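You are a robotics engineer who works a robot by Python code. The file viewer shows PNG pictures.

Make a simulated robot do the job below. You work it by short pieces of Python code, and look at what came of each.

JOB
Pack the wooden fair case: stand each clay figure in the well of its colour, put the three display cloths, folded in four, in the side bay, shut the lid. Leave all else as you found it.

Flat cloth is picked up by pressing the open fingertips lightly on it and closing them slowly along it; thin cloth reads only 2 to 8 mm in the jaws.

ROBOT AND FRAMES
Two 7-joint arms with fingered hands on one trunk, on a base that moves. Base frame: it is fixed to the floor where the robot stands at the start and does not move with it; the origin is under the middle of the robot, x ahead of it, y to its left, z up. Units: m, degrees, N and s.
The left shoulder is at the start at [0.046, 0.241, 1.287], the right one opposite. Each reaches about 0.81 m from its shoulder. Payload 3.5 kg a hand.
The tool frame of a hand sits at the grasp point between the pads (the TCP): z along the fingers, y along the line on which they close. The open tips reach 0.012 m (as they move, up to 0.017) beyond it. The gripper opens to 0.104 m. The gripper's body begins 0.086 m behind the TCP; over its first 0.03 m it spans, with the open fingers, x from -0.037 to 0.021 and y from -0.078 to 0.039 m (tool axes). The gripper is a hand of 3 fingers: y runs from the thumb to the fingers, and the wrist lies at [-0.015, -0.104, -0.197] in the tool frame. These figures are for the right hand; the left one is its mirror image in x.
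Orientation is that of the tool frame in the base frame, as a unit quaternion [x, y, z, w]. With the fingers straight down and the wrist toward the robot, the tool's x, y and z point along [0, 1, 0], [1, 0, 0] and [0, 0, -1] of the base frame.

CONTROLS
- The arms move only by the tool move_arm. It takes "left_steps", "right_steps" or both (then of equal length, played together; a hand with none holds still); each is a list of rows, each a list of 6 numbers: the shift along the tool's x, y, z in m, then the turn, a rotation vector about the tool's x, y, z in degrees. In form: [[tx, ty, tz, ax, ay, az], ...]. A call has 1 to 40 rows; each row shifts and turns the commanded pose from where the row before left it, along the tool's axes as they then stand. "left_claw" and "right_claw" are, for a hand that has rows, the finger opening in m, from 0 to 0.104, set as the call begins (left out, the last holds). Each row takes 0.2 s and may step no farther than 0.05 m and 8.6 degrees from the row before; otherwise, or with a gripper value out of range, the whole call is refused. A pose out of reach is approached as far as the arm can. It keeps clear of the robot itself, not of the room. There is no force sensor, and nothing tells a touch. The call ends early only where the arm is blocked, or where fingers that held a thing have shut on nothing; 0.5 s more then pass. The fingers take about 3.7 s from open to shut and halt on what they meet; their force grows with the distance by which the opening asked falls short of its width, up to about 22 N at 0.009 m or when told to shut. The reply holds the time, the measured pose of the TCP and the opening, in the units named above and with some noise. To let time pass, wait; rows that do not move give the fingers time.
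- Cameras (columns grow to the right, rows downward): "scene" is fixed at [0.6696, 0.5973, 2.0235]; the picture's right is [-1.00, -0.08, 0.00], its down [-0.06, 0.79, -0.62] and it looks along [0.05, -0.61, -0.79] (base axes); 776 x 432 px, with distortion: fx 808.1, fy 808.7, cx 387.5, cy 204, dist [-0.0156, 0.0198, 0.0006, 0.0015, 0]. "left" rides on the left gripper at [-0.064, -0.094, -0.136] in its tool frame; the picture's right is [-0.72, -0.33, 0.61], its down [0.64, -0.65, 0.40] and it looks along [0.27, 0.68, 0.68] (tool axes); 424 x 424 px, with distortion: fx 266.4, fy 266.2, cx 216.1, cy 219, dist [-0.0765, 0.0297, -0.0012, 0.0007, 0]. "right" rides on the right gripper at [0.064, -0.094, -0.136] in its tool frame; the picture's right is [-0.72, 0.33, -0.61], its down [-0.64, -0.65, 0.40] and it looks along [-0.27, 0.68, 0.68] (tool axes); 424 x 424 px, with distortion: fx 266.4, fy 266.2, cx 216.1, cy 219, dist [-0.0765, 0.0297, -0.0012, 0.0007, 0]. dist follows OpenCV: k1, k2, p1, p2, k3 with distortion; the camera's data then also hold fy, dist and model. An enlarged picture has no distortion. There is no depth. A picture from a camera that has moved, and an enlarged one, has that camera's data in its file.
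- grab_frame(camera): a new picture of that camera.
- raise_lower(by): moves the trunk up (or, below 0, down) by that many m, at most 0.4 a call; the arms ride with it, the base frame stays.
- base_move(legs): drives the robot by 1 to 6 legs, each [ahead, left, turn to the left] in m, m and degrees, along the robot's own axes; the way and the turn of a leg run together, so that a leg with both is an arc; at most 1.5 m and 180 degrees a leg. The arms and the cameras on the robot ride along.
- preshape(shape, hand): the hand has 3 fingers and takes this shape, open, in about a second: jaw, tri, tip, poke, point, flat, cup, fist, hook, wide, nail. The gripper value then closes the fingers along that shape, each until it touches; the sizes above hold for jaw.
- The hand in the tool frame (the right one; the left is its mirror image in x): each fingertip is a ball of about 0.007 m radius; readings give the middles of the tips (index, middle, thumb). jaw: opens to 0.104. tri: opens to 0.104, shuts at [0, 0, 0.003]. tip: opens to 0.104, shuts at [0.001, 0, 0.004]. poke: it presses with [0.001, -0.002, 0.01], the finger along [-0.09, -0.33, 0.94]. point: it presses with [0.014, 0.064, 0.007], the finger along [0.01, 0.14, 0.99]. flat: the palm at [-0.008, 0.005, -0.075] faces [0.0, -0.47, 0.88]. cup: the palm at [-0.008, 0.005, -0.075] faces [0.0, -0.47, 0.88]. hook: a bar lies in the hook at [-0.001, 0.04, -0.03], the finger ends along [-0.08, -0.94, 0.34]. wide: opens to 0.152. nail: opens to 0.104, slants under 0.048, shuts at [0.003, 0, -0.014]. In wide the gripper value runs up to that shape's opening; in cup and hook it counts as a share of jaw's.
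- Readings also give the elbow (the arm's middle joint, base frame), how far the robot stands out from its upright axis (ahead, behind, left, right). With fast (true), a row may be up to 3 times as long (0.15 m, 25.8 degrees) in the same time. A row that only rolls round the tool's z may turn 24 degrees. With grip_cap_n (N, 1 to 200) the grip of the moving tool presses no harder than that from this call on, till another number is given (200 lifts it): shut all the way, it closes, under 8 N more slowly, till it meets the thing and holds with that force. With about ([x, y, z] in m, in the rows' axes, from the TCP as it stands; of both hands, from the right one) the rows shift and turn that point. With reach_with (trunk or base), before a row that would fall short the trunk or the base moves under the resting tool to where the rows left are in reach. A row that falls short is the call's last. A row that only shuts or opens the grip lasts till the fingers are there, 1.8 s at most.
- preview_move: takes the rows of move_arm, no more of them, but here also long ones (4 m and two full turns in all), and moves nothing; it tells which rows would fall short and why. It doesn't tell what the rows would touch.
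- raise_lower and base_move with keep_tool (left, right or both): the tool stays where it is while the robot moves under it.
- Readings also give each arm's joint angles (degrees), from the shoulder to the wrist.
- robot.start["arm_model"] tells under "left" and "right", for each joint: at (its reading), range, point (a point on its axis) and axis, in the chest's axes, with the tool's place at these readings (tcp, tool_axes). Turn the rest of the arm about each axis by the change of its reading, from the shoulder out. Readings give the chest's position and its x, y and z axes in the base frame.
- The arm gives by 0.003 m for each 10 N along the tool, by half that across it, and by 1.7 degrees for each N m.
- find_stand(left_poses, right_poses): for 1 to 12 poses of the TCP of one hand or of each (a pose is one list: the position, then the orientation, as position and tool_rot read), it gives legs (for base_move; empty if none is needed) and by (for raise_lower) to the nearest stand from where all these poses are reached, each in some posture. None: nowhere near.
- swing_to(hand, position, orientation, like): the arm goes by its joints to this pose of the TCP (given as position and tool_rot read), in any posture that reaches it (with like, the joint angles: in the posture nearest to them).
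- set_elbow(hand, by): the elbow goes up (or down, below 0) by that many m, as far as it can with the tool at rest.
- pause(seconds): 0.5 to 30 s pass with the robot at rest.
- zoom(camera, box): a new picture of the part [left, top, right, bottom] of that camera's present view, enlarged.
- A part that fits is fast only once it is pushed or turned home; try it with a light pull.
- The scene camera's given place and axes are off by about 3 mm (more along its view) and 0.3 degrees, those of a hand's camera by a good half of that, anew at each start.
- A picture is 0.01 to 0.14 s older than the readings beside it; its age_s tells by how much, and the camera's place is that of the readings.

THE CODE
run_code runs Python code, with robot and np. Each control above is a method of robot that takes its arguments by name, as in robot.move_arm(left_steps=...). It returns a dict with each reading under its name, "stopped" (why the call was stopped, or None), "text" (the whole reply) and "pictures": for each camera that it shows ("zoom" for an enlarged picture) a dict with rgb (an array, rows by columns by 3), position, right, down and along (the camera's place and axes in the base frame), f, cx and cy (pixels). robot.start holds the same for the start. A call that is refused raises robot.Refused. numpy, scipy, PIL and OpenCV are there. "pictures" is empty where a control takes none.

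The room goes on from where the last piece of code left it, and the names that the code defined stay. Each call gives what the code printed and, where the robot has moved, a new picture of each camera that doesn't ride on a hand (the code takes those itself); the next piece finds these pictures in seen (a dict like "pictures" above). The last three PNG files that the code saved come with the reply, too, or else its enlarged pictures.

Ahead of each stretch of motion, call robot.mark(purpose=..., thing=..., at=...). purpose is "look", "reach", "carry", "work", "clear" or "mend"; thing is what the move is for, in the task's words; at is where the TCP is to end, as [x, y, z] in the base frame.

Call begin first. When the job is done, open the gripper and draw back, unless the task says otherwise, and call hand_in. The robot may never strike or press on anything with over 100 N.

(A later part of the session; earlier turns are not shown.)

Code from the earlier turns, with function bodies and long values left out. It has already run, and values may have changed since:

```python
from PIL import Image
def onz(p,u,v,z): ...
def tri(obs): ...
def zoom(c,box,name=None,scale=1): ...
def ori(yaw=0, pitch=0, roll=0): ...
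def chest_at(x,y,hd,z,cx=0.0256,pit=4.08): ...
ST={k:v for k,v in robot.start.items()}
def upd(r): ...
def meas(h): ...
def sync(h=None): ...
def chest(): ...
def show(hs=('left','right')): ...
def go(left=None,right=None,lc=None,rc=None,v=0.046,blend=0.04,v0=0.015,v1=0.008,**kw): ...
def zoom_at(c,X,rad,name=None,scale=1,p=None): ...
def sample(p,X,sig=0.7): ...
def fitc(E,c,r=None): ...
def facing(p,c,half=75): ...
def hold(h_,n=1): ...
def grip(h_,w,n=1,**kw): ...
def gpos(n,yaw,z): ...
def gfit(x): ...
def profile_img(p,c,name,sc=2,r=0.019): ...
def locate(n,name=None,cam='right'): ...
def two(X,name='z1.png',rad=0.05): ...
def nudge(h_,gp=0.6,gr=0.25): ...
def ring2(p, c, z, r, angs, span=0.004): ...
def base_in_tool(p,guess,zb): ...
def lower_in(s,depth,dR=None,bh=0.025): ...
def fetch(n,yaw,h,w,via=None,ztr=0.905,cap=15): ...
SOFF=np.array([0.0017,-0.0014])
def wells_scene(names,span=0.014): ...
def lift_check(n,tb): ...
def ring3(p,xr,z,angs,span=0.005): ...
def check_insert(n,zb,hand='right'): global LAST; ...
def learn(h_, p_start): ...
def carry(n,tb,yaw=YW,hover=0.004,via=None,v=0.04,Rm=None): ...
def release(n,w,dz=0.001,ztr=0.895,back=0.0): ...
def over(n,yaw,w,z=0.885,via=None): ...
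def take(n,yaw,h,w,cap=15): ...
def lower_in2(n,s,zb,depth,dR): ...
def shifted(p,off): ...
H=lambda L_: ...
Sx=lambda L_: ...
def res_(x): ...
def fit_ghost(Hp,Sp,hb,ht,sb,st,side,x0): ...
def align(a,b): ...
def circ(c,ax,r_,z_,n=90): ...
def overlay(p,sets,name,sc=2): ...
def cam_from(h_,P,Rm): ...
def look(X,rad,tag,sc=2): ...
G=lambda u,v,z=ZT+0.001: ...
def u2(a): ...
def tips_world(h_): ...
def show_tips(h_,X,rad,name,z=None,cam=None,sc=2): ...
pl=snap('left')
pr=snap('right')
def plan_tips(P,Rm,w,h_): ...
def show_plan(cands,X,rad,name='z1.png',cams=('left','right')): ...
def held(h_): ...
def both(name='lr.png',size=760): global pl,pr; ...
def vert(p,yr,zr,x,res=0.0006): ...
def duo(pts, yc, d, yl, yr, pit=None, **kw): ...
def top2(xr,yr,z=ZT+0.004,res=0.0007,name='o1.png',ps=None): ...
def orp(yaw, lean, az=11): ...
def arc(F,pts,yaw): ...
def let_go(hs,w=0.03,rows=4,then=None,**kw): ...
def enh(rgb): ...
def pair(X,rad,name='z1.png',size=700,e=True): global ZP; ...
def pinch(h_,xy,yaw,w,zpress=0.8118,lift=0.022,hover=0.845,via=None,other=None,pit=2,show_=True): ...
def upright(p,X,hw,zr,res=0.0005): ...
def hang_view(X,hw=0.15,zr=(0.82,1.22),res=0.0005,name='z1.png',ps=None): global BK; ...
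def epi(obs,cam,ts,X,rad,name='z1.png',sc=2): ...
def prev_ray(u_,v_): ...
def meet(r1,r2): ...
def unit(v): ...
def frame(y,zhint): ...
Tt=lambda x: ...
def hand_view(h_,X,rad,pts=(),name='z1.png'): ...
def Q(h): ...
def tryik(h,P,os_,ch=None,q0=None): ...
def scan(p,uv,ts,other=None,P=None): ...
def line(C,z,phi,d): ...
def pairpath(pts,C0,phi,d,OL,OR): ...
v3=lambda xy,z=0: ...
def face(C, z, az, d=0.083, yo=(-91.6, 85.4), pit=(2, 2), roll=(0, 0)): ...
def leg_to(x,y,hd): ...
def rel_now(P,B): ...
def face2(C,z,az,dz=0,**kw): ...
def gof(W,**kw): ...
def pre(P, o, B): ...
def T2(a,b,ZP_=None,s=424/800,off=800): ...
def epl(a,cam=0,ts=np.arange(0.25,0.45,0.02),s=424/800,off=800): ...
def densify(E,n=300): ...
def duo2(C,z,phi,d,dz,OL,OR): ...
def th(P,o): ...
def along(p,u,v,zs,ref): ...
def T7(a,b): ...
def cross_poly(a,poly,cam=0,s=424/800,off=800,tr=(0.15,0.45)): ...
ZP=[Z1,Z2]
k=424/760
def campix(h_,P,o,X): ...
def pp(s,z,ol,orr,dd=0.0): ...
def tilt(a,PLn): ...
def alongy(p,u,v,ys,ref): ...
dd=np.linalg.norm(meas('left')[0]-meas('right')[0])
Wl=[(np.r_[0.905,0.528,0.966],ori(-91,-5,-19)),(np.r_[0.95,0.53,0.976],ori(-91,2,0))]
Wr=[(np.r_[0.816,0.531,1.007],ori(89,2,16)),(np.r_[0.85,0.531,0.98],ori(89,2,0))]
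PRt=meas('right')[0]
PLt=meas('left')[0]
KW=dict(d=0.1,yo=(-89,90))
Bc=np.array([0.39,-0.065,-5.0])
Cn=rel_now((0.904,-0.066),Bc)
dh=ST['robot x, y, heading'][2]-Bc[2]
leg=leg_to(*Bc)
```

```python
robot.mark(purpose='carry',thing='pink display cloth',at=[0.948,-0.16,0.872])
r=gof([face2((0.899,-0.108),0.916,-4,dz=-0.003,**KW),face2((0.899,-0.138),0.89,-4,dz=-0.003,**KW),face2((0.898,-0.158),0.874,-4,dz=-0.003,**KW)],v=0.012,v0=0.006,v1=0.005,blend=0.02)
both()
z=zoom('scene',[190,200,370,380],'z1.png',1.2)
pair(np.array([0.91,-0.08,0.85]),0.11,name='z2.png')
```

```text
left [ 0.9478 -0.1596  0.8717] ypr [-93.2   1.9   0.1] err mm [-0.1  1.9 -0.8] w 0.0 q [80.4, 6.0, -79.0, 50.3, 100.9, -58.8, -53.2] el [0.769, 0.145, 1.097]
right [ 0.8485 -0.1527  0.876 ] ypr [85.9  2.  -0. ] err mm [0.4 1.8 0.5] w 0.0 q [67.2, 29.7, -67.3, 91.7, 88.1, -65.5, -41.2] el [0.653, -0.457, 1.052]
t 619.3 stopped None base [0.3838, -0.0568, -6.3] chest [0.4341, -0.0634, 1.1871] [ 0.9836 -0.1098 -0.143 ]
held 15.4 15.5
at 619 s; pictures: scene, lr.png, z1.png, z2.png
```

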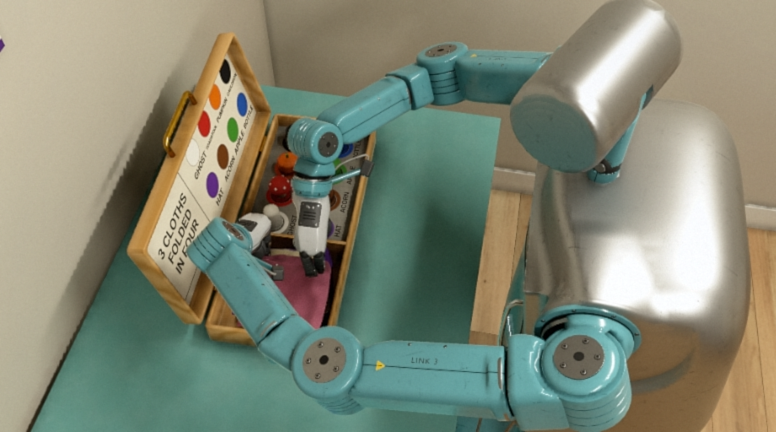

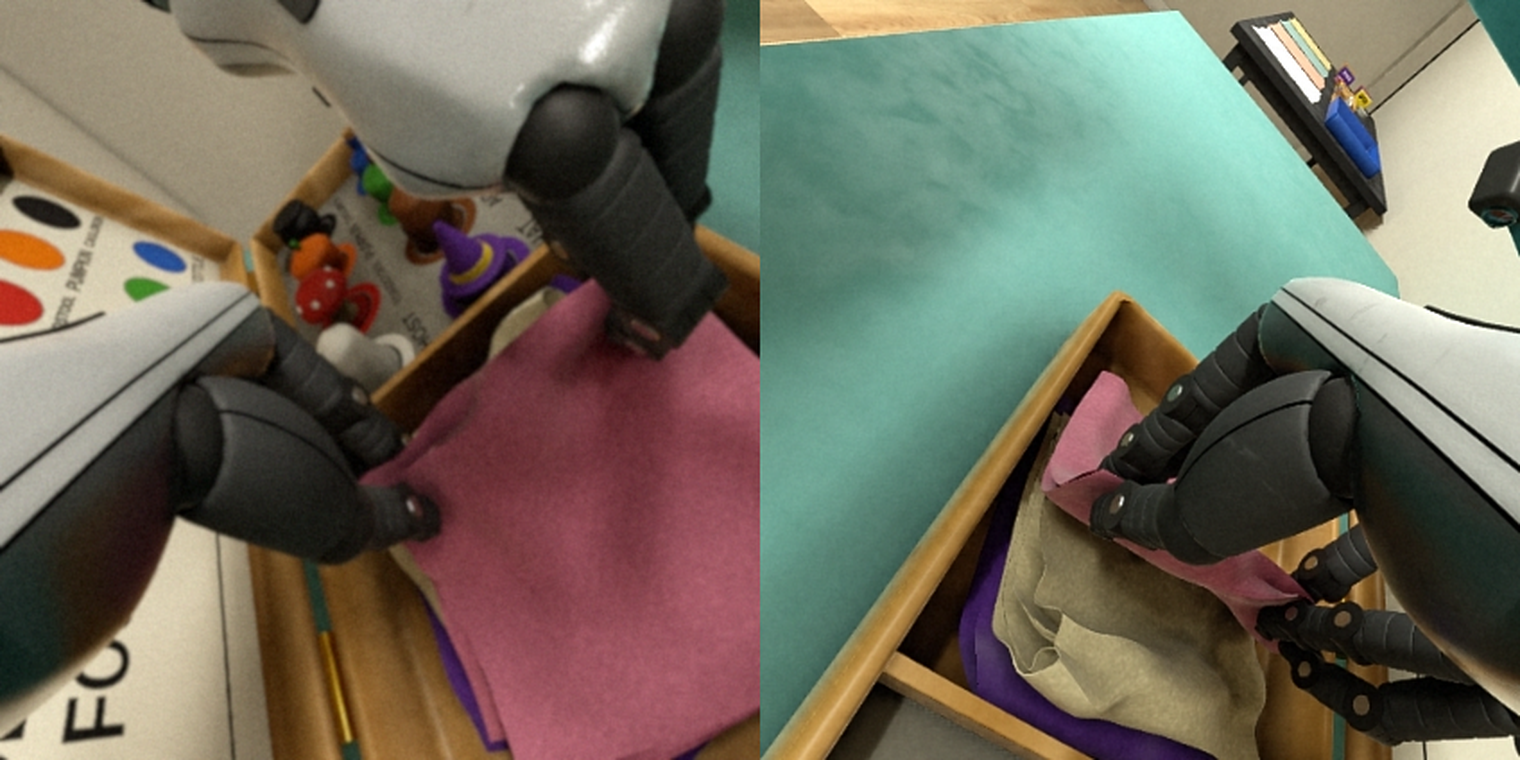

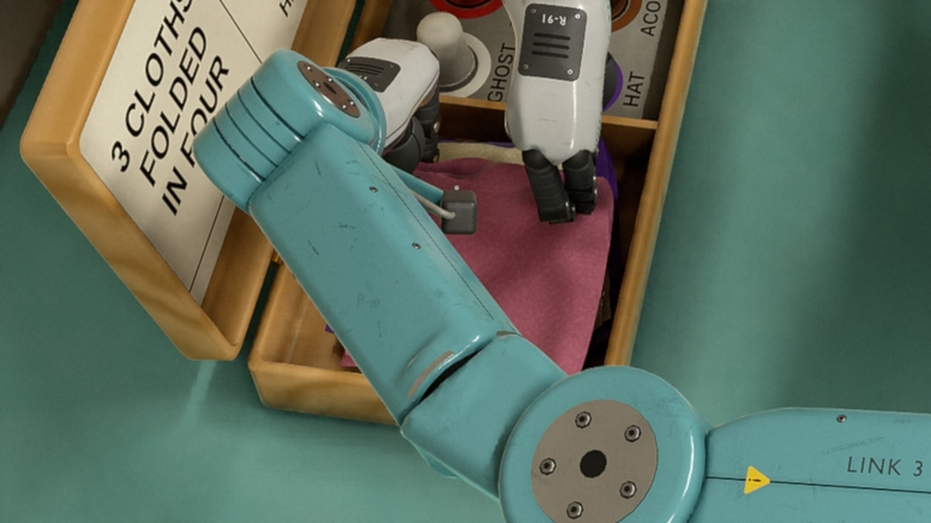

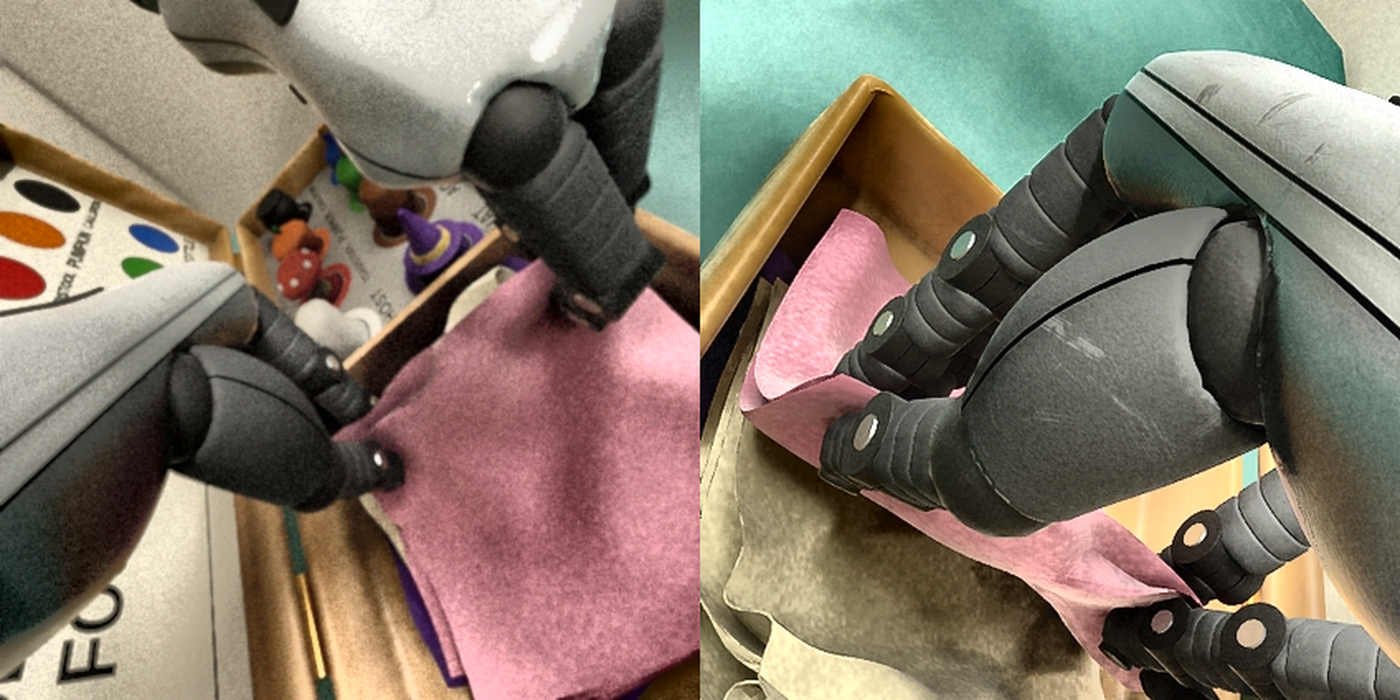

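```python
r=gof([face2((0.898,-0.166),0.861,-4,dz=-0.003,**KW),face2((0.898,-0.169),0.848,-4,dz=-0.004,**KW)],v=0.008,v0=0.005,v1=0.004,blend=0.01)
robot.mark(purpose='clear',thing='pink display cloth',at=[0.945,-0.18,0.945])
W=[face2((0.898,-0.178),0.857,-4,dz=-0.003,**KW),face2((0.897,-0.19),0.878,-4,**KW),face2((0.893,-0.18),0.945,-4,**KW)]
r=let_go(['left','right'],w=0.03,rows=5,then=dict(left=[w[0] for w in W],right=[w[1] for w in W],v=0.016,blend=0.012))
both()
z=zoom('scene',[190,200,370,380],'z1.png',1.2)
pair(np.array([0.90,-0.13,0.83]),0.11,name='z2.png',size=800)
```

```text
left [ 0.9475 -0.1705  0.8455] ypr [-93.1   1.9   0.2] err mm [-0.4  2.  -0.5] w 0.0 q [78.0, 2.0, -78.4, 43.7, 100.5, -57.5, -57.3] el [0.762, 0.124, 1.085]
right [ 0.8487 -0.1633  0.8499] ypr [85.9  1.9  0.1] err mm [ 0.6  2.2 -0.1] w 0.0 q [64.6, 30.4, -67.5, 89.6, 87.9, -63.9, -45.2] el [0.645, -0.459, 1.042]
t 620.6 stopped None base [0.3838, -0.0568, -6.3] chest [0.4342, -0.0634, 1.1871] [ 0.9836 -0.1099 -0.1431]
held 15.4 15.5
left [ 0.9421 -0.1817  0.9448] ypr [-93.2   1.9   0.2] err mm [-0.8  1.8 -0.2] w 0.0312 q [87.7, 4.9, -78.6, 53.9, 101.8, -62.6, -45.2] el [0.777, 0.138, 1.135]
right [ 0.8432 -0.1746  0.9452] ypr [85.9  2.  -0. ] err mm [0.1 1.9 0.2] w 0.0293 q [73.3, 34.1, -64.0, 97.4, 93.5, -71.4, -37.0] el [0.654, -0.478, 1.085]
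t 624.2 stopped None base [0.3838, -0.0568, -6.3] chest [0.4339, -0.0633, 1.1874] [ 0.9837 -0.1099 -0.1426]
at 624 s; pictures: scene, lr.png, z1.png, z2.png
```

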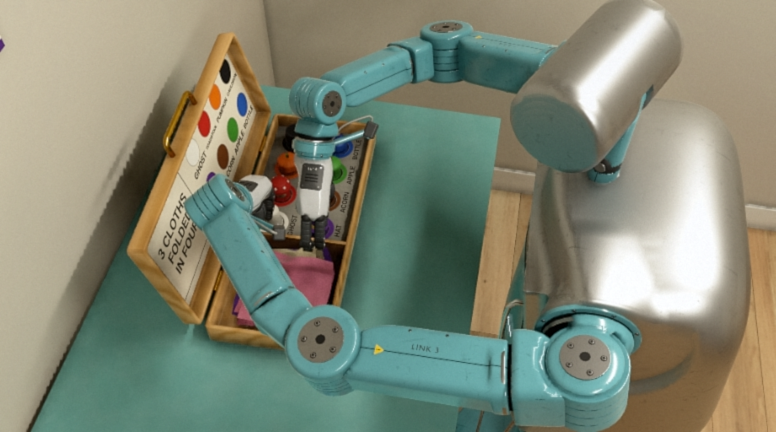

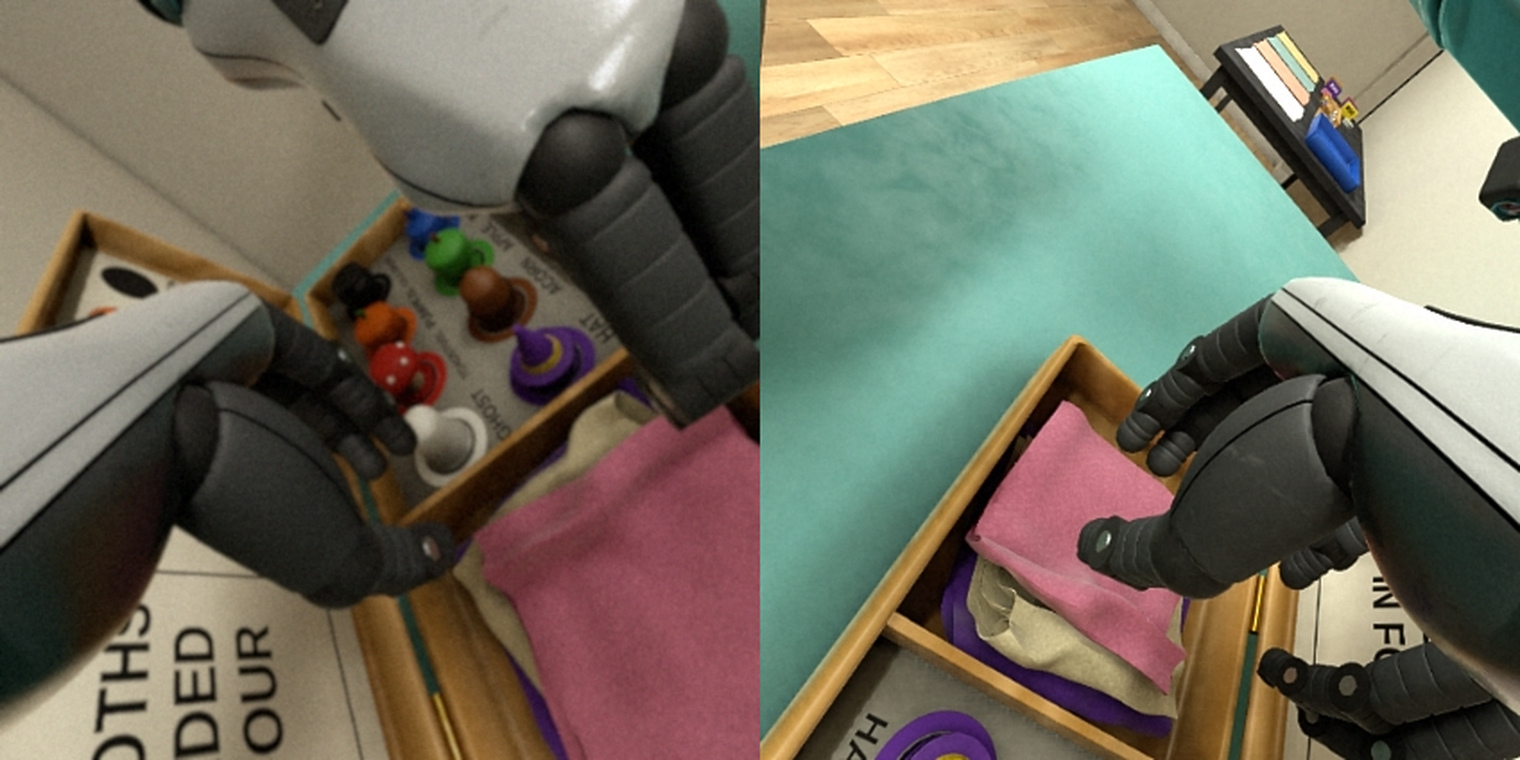

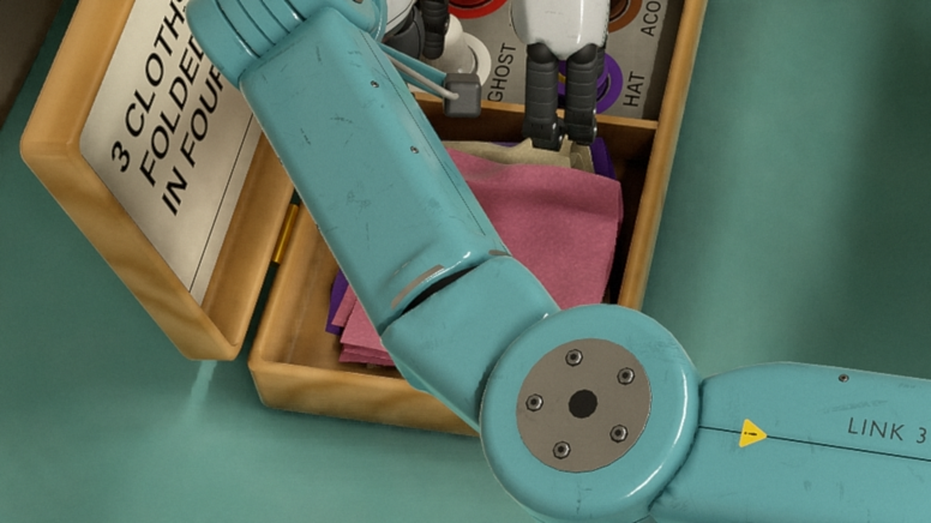

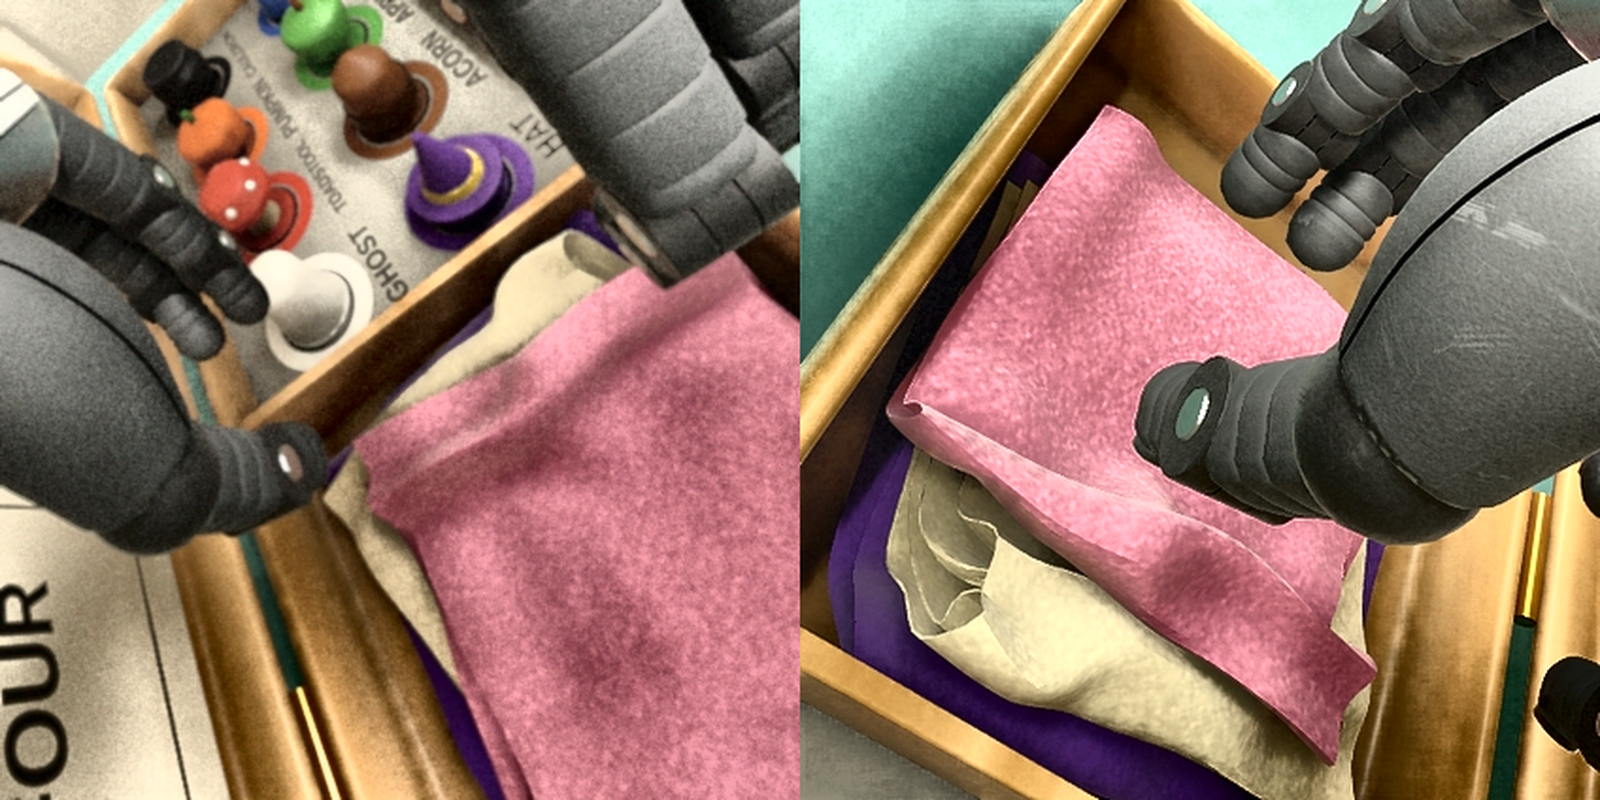

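```python
print('pink fold back end',T2((353,443),(1338,766)),T2((368,500),(1377,668)))
print('pink fold front',T2((735,252),(889,412)))
zs=zoom('scene',[110,20,290,200],'z1.png',1.6); ZS=shifted(zs,SOFF); print(zs['rgb'].shape)
H0=np.array([1.012,-0.28,0.85]); ex=u2(-4)
def arc(a,r=0.235,off=0.02):
    # a: opening angle; bar at r along the lid, off toward its top
    A=np.radians(a); u=-np.cos(A)*r+np.sin(A)*off; w=np.sin(A)*r+np.cos(A)*off
    return np.r_[H0[:2]+ex*u,H0[2]+w]
for B in [None,(0.33,-0.06,-6),(0.30,-0.06,-6)]:
    ch=chest() if B is None else chest_at(*B,1.188,0.05,8.2); print(B); q=None
    for a,p in ((103,25),(80,30),(55,40),(30,48),(0,52)):
        tryik('right',arc(a),[(-4,p,0)],ch,q0=np.array([75,30,-85,100,30,-60,70.]))
```

```text
pink fold back end (array([ 0.9628, -0.204 ,  0.844 ]), [0.0005, 0.0005]) (array([ 0.966 , -0.1808,  0.8492]), [0.0013, 0.0013])
pink fold front (array([ 0.8247, -0.1791,  0.8305]), [0.001, 0.001])
(436, 776, 3)
None
r [ 1.084 -0.285  1.074] (-4, 25, 0) [ 94.  29. -78.  81.  35. -59.  59.] e 0.0 m 52 el [ 0.69 -0.46  1.17]
r [ 0.991 -0.279  1.085] (-4, 30, 0) [ 90.  42. -76. 111.  25. -73.  71.] e 0.0 m 33 el [ 0.65 -0.51  1.16]
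r [ 0.894 -0.272  1.054] (-4, 40, 0) [ 76.  50. -78. 137.   1. -84.  81.] e 0.0 m 7 el [ 0.6  -0.54  1.11]
r [ 0.819 -0.267  0.985] (-4, 48, 0) [ 35.  49. -67. 143. -40. -80.  77.] e 0.0078 m 1 el [ 0.51 -0.52  0.99]
r [ 0.778 -0.264  0.87 ] (-4, 52, 0) [  42.   49. -101.  128.  -63.  -89.  104.] e 0.0 m 16 el [ 0.52 -0.53  1.  ]
(0.33, -0.06, -6)
r [ 1.084 -0.285  1.074] (-4, 25, 0) [ 95.  20. -79.  59.  39. -50.  50.] e 0.0 m 43 el [ 0.66 -0.41  1.18]
r [ 0.991 -0.279  1.085] (-4, 30, 0) [ 91.  36. -77.  97.  26. -65.  67.] e 0.0 m 47 el [ 0.62 -0.49  1.16]
r [ 0.894 -0.272  1.054] (-4, 40, 0) [ 78.  46. -77. 125.   3. -77.  80.] e 0.0 m 19 el [ 0.57 -0.53  1.11]
r [ 0.819 -0.267  0.985] (-4, 48, 0) [ 62.  50. -86. 136. -29. -83.  90.] e 0.0 m 8 el [ 0.53 -0.54  1.06]
r [ 0.778 -0.264  0.87 ] (-4, 52, 0) [  50.   46. -101.  122.  -55.  -86.  107.] e 0.0 m 22 el [ 0.5  -0.52  1.01]
(0.3, -0.06, -6)
r [ 1.084 -0.285  1.074] (-4, 25, 0) [ 96.  12. -77.  42.  44. -44.  41.] e 0.0 m 35 el [ 0.64 -0.37  1.18]
r [ 0.991 -0.279  1.085] (-4, 30, 0) [ 92.  32. -78.  88.  27. -61.  65.] e 0.0 m 54 el [ 0.6  -0.47  1.16]
r [ 0.894 -0.272  1.054] (-4, 40, 0) [ 79.  43. -77. 118.   4. -73.  79.] e 0.0 m 26 el [ 0.55 -0.52  1.11]
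r [ 0.819 -0.267  0.985] (-4, 48, 0) [ 63.  48. -85. 130. -26. -79.  90.] e 0.0 m 14 el [ 0.51 -0.53  1.06]
r [ 0.778 -0.264  0.87 ] (-4, 52, 0) [ 53.  44. -99. 117. -51. -82. 108.] e 0.0 m 27 el [ 0.49 -0.51  1.01]
at 624 s; pictures: z1.png
```

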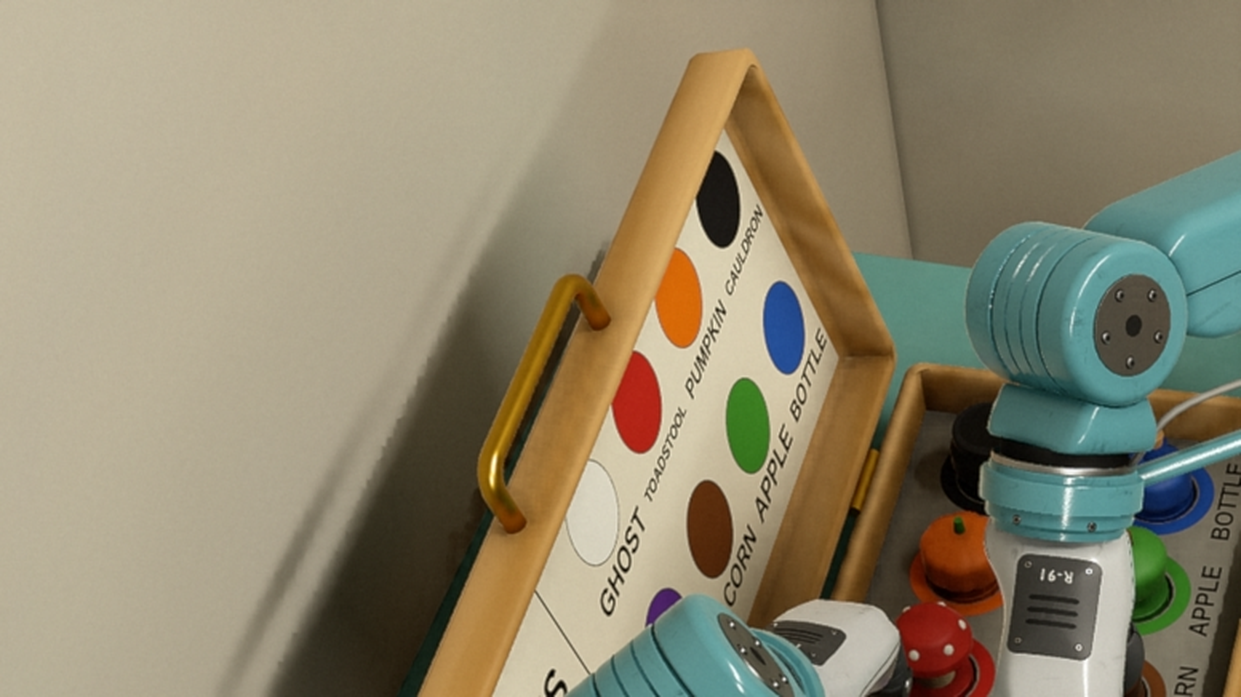

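```python
robot.mark(purpose='reach',thing='lid',at=[1.084,-0.29,1.075])
leg=leg_to(0.315,-0.07,-5.0); print(leg)
r=upd(robot.base_move(legs=[leg])); sync(); show(('left','right'))
OLw=ori(-55,12,0)
tryik('left',[0.80,0.04,0.96],[OLw])
r=go(left=[(np.r_[0.85,-0.05,0.96],ori(-78,6)),(np.r_[0.80,0.04,0.96],OLw)],
     right=[(np.r_[0.83,-0.235,1.05],ori(50,10)),(np.r_[0.95,-0.285,1.135],ori(10,22)),(np.r_[1.035,-0.29,1.14],ori(-4,26))],rc=0.04,lc=0.03,blend=0.06)
both()
pair(np.array([1.08,-0.295,1.06]),0.09,size=800)
zs=zoom('scene',[110,20,290,200],'z2.png',1.6); ZS2=shifted(zs,SOFF)
```

```text
[-0.06716764300061202, -0.019909753389744433, 1.2999999999999998]
left [ 0.8747 -0.1821  0.9446] ypr [-91.9   1.9   0.3] err mm [0. 0. 0.] w 0.0312 q [87.7, 4.9, -78.5, 53.8, 101.8, -62.7, -45.4] el [0.702, 0.133, 1.135]
right [ 0.775  -0.1776  0.9447] ypr [87.1  1.9  0. ] err mm [0. 0. 0.] w 0.0293 q [73.2, 34.1, -64.1, 97.4, 93.5, -71.4, -37.0] el [0.592, -0.486, 1.084]
t 625.7 stopped None base [0.3125, -0.0685, -5.0] chest [0.3635, -0.0753, 1.1874] [ 0.9858 -0.0881 -0.1432]
l [0.8  0.04 0.96] [-55.  12.   0.] [ 69.  61. -67. 123.  69. -47.  11.] e 0.0 m 21 el [0.58 0.4  1.11]
left [0.799  0.0399 0.9601] ypr [-55.2  11.7  -0.2] err mm [-1.  -0.1  0.1] w 0.0312 q [79.2, 62.7, -78.5, 122.3, 70.2, -42.0, 13.1] el [0.582, 0.403, 1.137]
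right [ 1.0346 -0.2897  1.1408] ypr [-4.  26.  -0.1] err mm [-0.4  0.3  0.8] w 0.0386 q [91.6, 22.9, -60.0, 72.8, 32.6, -66.3, 43.8] el [0.638, -0.436, 1.166]
t 629.2 stopped None base [0.3122, -0.0686, -5.0] chest [0.3625, -0.0753, 1.1879] [ 0.9859 -0.0881 -0.1423]
at 629 s; pictures: scene, lr.png, z1.png, z2.png
```

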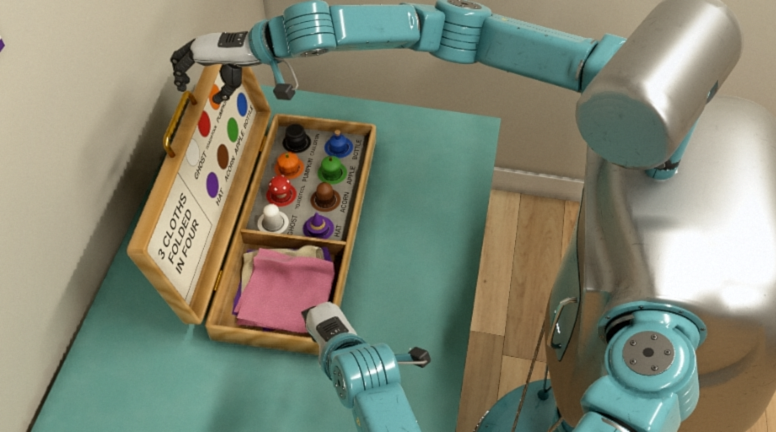

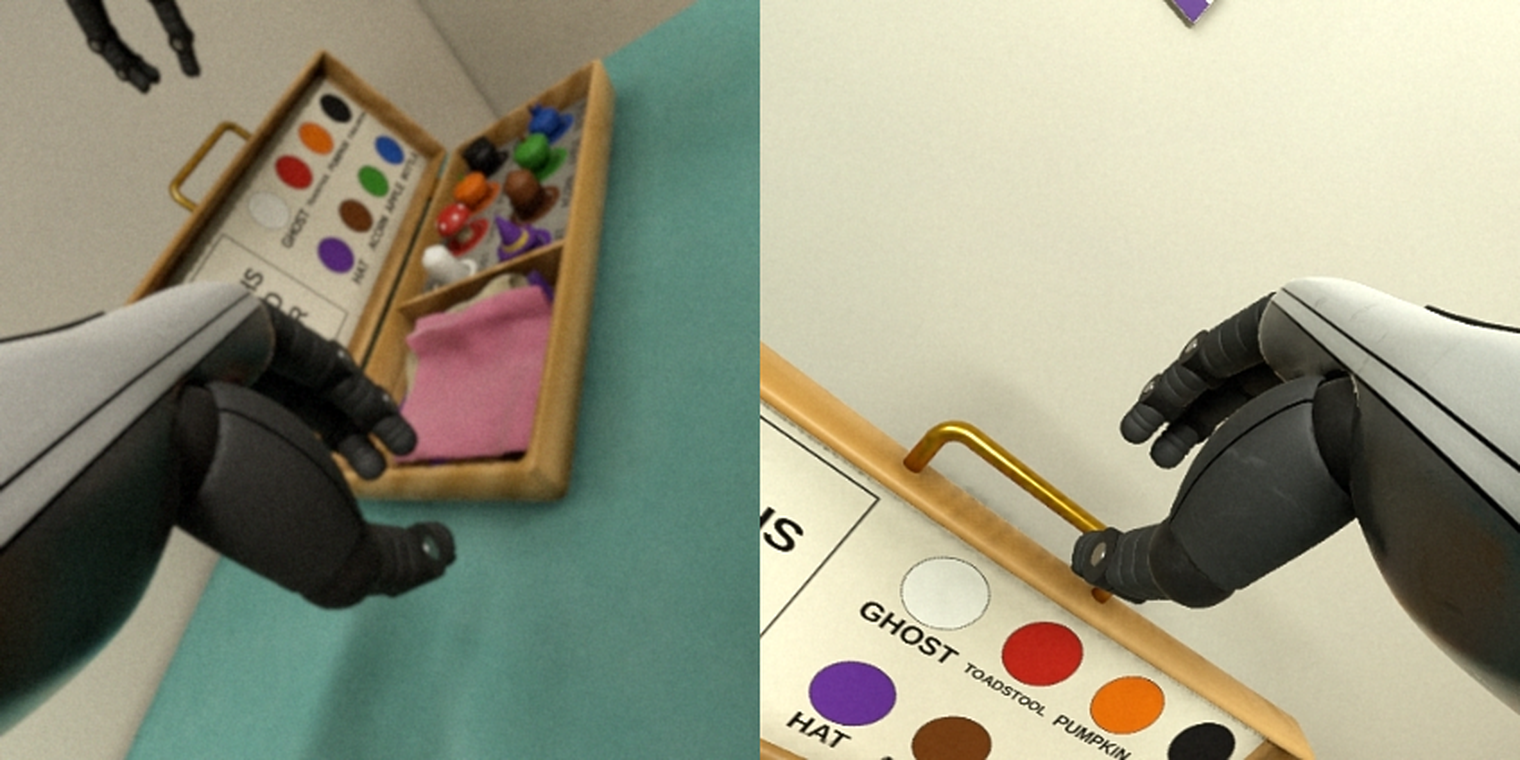

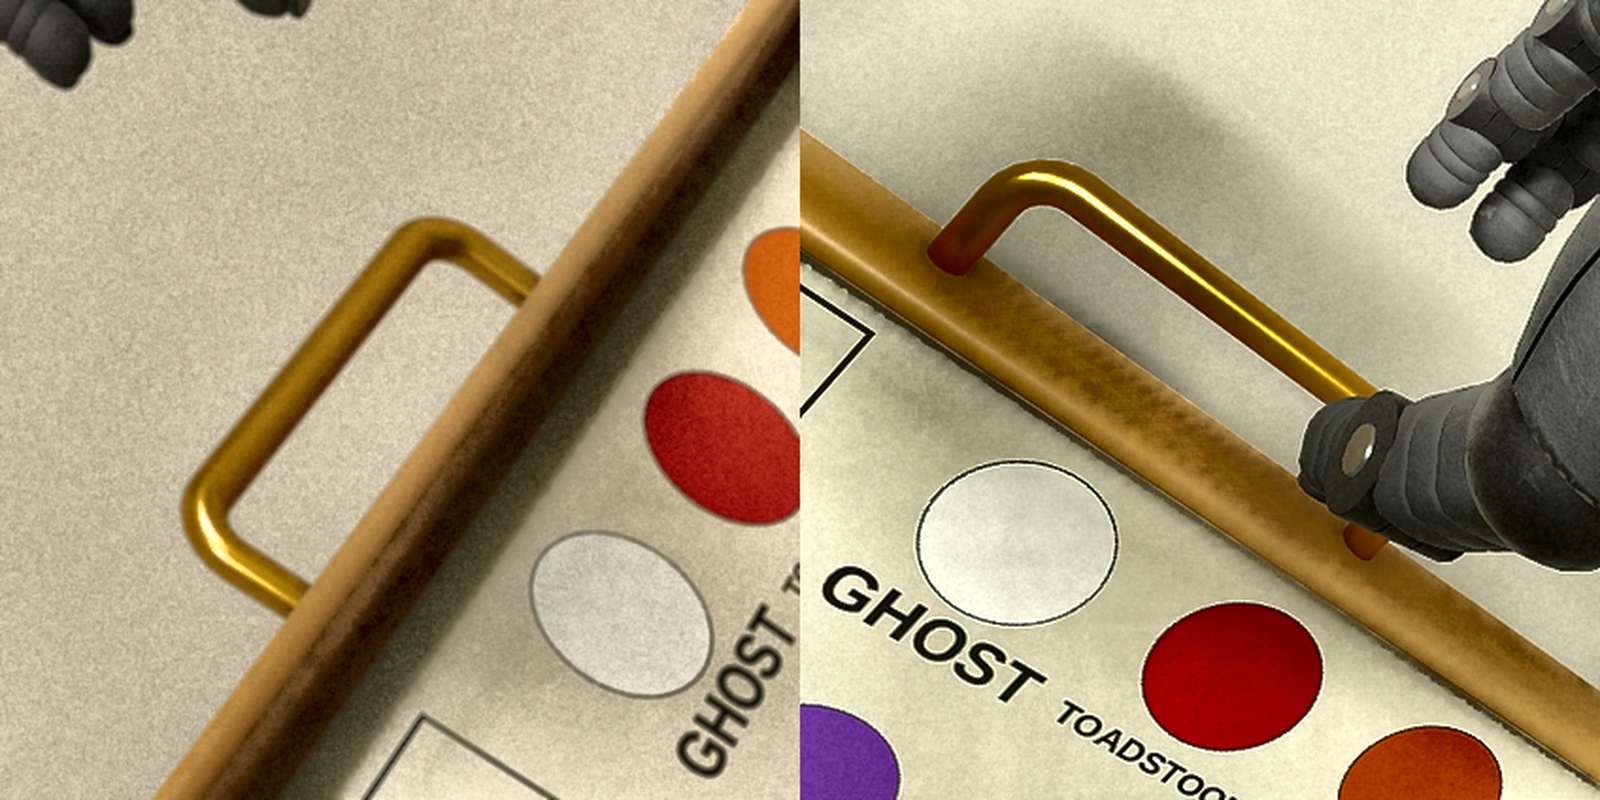

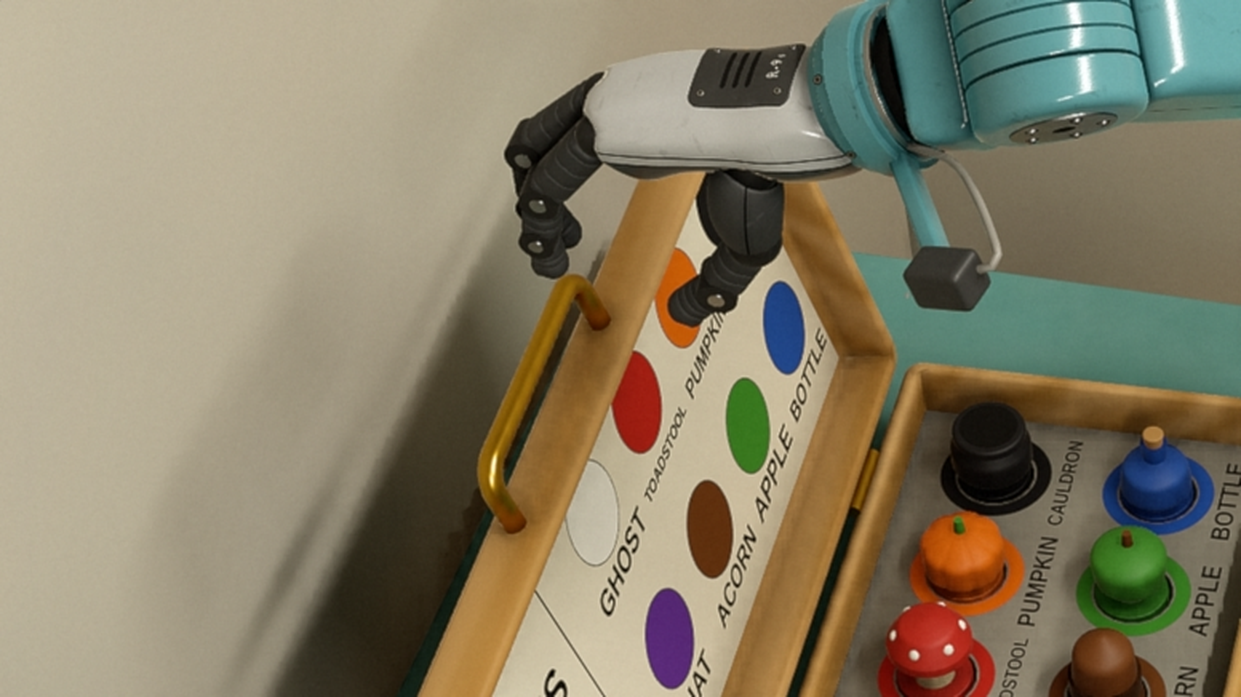

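```python
s=424/800; q=776/1241
LB=tri([(ZP[0],203*s,512*s),(ZP[1],243*s,183*s)]); print('left bend LR',LB)
print('left bend 3',tri([(ZP[0],203*s,512*s),(ZP[1],243*s,183*s),(ZS2,489*q,470*q)]))
print('right bend',tri([(ZP[0],432*s,238*s),(ZS2,571*q,285*q)]))
print('left foot',tri([(ZP[1],150*s,262*s),(ZS2,513*q,524*q)]))
print('right foot',tri([(ZP[1],563*s,548*s),(ZS2,598*q,322*q)]))
zh=zoom_at('left',np.array([1.01,-0.29,0.85]),0.15); Image.fromarray(enh(zh['rgb'])).resize((900,900),Image.LANCZOS).save('z1.png')
zc=zoom('scene',[180,100,400,360],'z2.png',2.0); ZC=shifted(zc,SOFF); print(zc['rgb'].shape)
zb=zoom('scene',[200,230,350,350],'z3.png',1.6); ZB=shifted(zb,SOFF)
```

```text
left bend LR (array([ 1.0837, -0.2339,  1.0798]), [0.001, 0.001])
left bend 3 (array([ 1.0859, -0.2346,  1.0793]), [0.0011, 0.0017, 0.0012])
right bend (array([ 1.0788, -0.3432,  1.0793]), [0.0001, 0.0001])
left foot (array([ 1.0825, -0.2314,  1.0493]), [0.0006, 0.0006])
right foot (array([ 1.0755, -0.3532,  1.0479]), [0.0004, 0.0004])
(436, 776, 3)
at 629 s; pictures: z1.png, z2.png, z3.png
```

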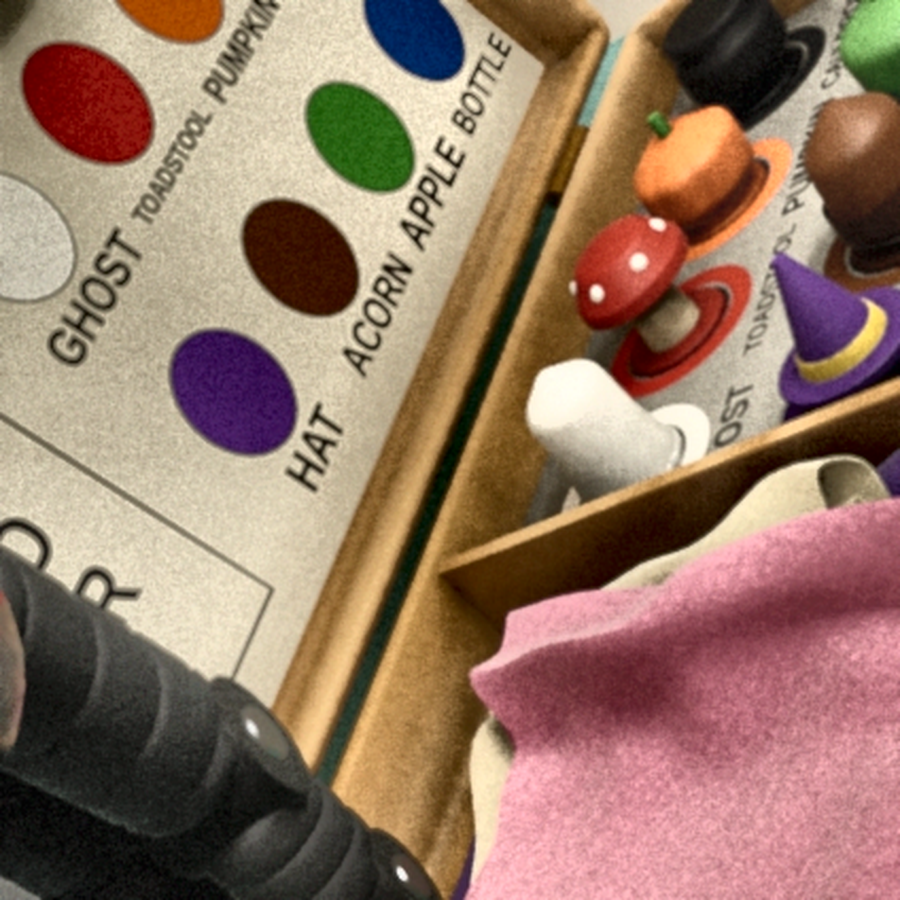

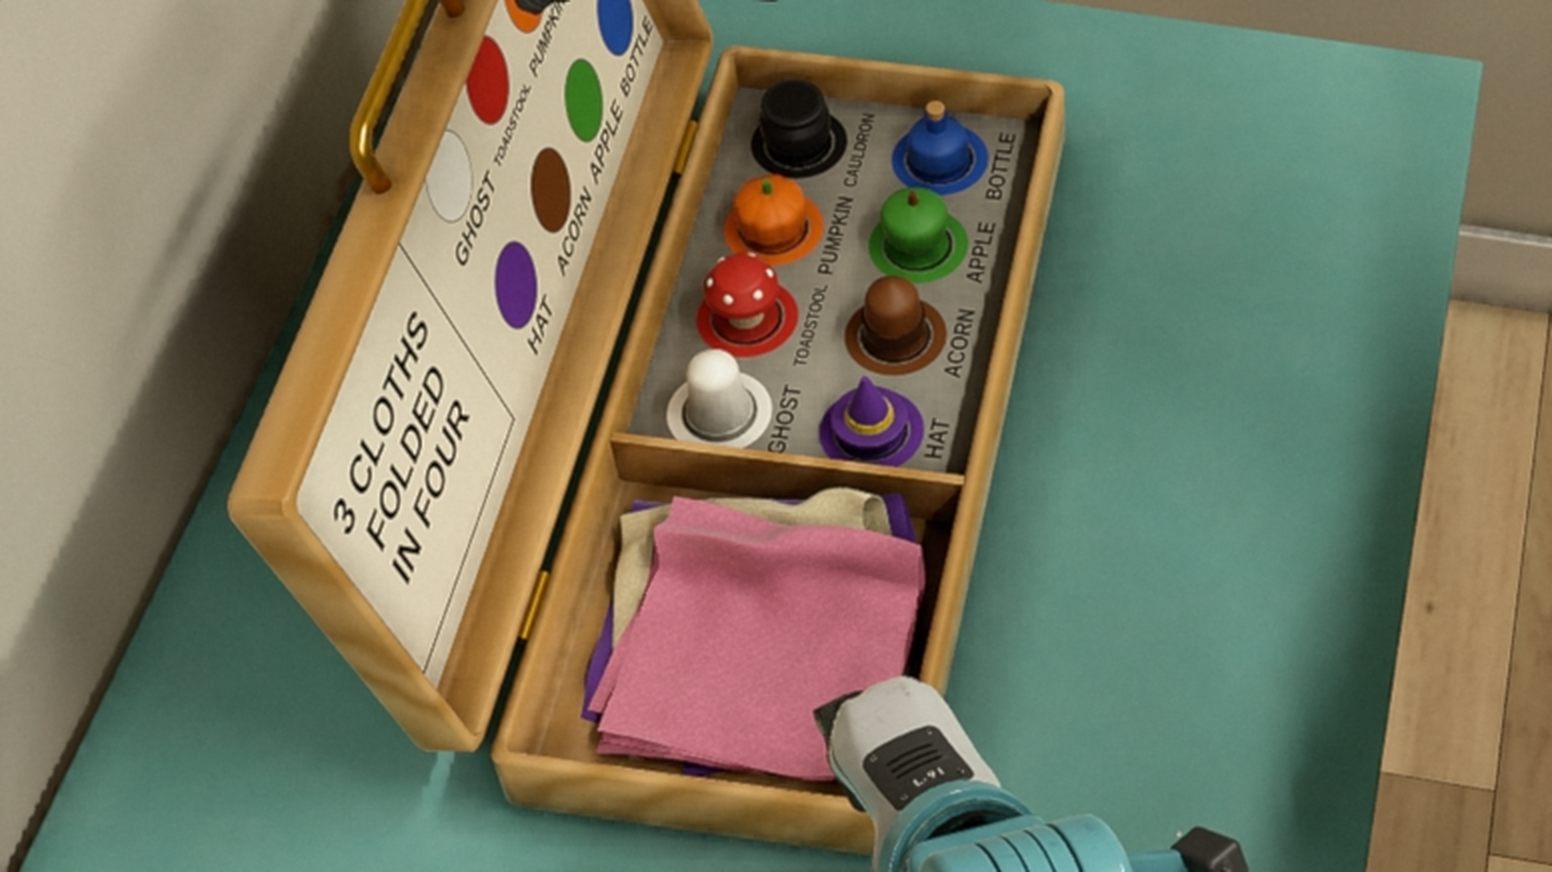

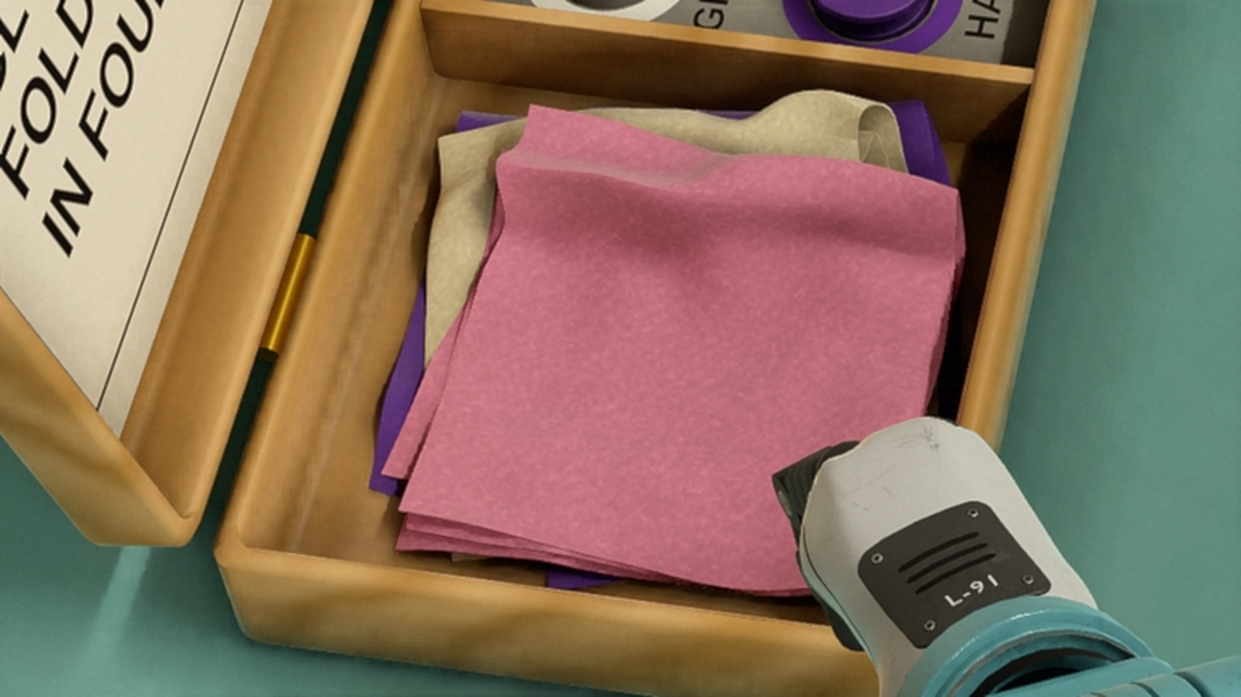

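```python
HR=tri([(zh,568*424/900,160*424/900),(ZC,686/2,147/2)]); print('right barrel',HR)
for z in (0.848,0.852): print('left barrel',onz(ZB,288*q,292*q,z).round(4),'right',onz(ZC,686/2,147/2,z).round(4))
print('case front-right rim',onz(ZC,1062/2,85/2,0.85).round(3),'back-right',onz(ZC,724/2,45/2,0.85).round(3),'back-left',onz(ZC,493/2,760/2,0.85).round(3))
print('lid rim corner left',tri([(ZC,290/2,505/2),(pr,0,0)])[0] if False else '')
print('lid right top corner',tri([(ZS2,750*q,52*q),(pl,323*k,52*k)]))
```

```text
right barrel (array([ 0.9957, -0.4423,  0.8543]), [0.0003, 0.0003])
left barrel [ 1.0199 -0.1281  0.848 ] right [ 0.9977 -0.4476  0.848 ]
left barrel [ 1.0187 -0.1256  0.852 ] right [ 0.9966 -0.4441  0.852 ]
case front-right rim [ 0.783 -0.513  0.85 ] back-right [ 0.989 -0.53   0.85 ] back-left [ 1.02  -0.036  0.85 ]
lid rim corner left 
lid right top corner (array([ 1.0444, -0.5321,  1.0508]), [0.0013, 0.0013])
at 629 s; pictures: none, as the robot has not moved
```

```python
H0=np.array([1.0072,-0.285,0.853]); RB=0.241; A0=108.1
def bar(a):
    A=np.radians(a); return np.r_[H0[:2]-ex*np.cos(A)*RB,H0[2]+np.sin(A)*RB]
def lidpose(a):
    p=np.interp(a,[3,30,60,85,A0],[56,48,39,31,26]); o=ori(-4,p,0)
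    return bar(a)+0.003*o[:,2],o
print(bar(A0),bar(3.5))
P,o=lidpose(A0)
robot.mark(purpose='reach',thing='lid',at=P.round(3).tolist())
r=go(right=[(P-0.04*o[:,2],o),(P,o)],v=0.016,v1=0.005,blend=0.02)
pair(bar(A0),0.05,size=700)
zs=zoom('scene',[140,60,240,170],'z2.png',1.0)
```

```text
[ 1.0819 -0.2902  1.0821] [ 0.7672 -0.2682  0.8677]
right [ 1.0822 -0.29    1.0796] ypr [-3.9 25.9 -0. ] err mm [-1.   0.3  0.2] w 0.0386 q [88.5, 15.5, -61.0, 54.6, 29.7, -52.8, 40.4] el [0.65, -0.399, 1.149]
t 630.7 stopped None base [0.3122, -0.0686, -5.0] chest [0.3625, -0.0754, 1.1879] [ 0.9859 -0.0881 -0.1423]
at 631 s; pictures: scene, z1.png, z2.png
```

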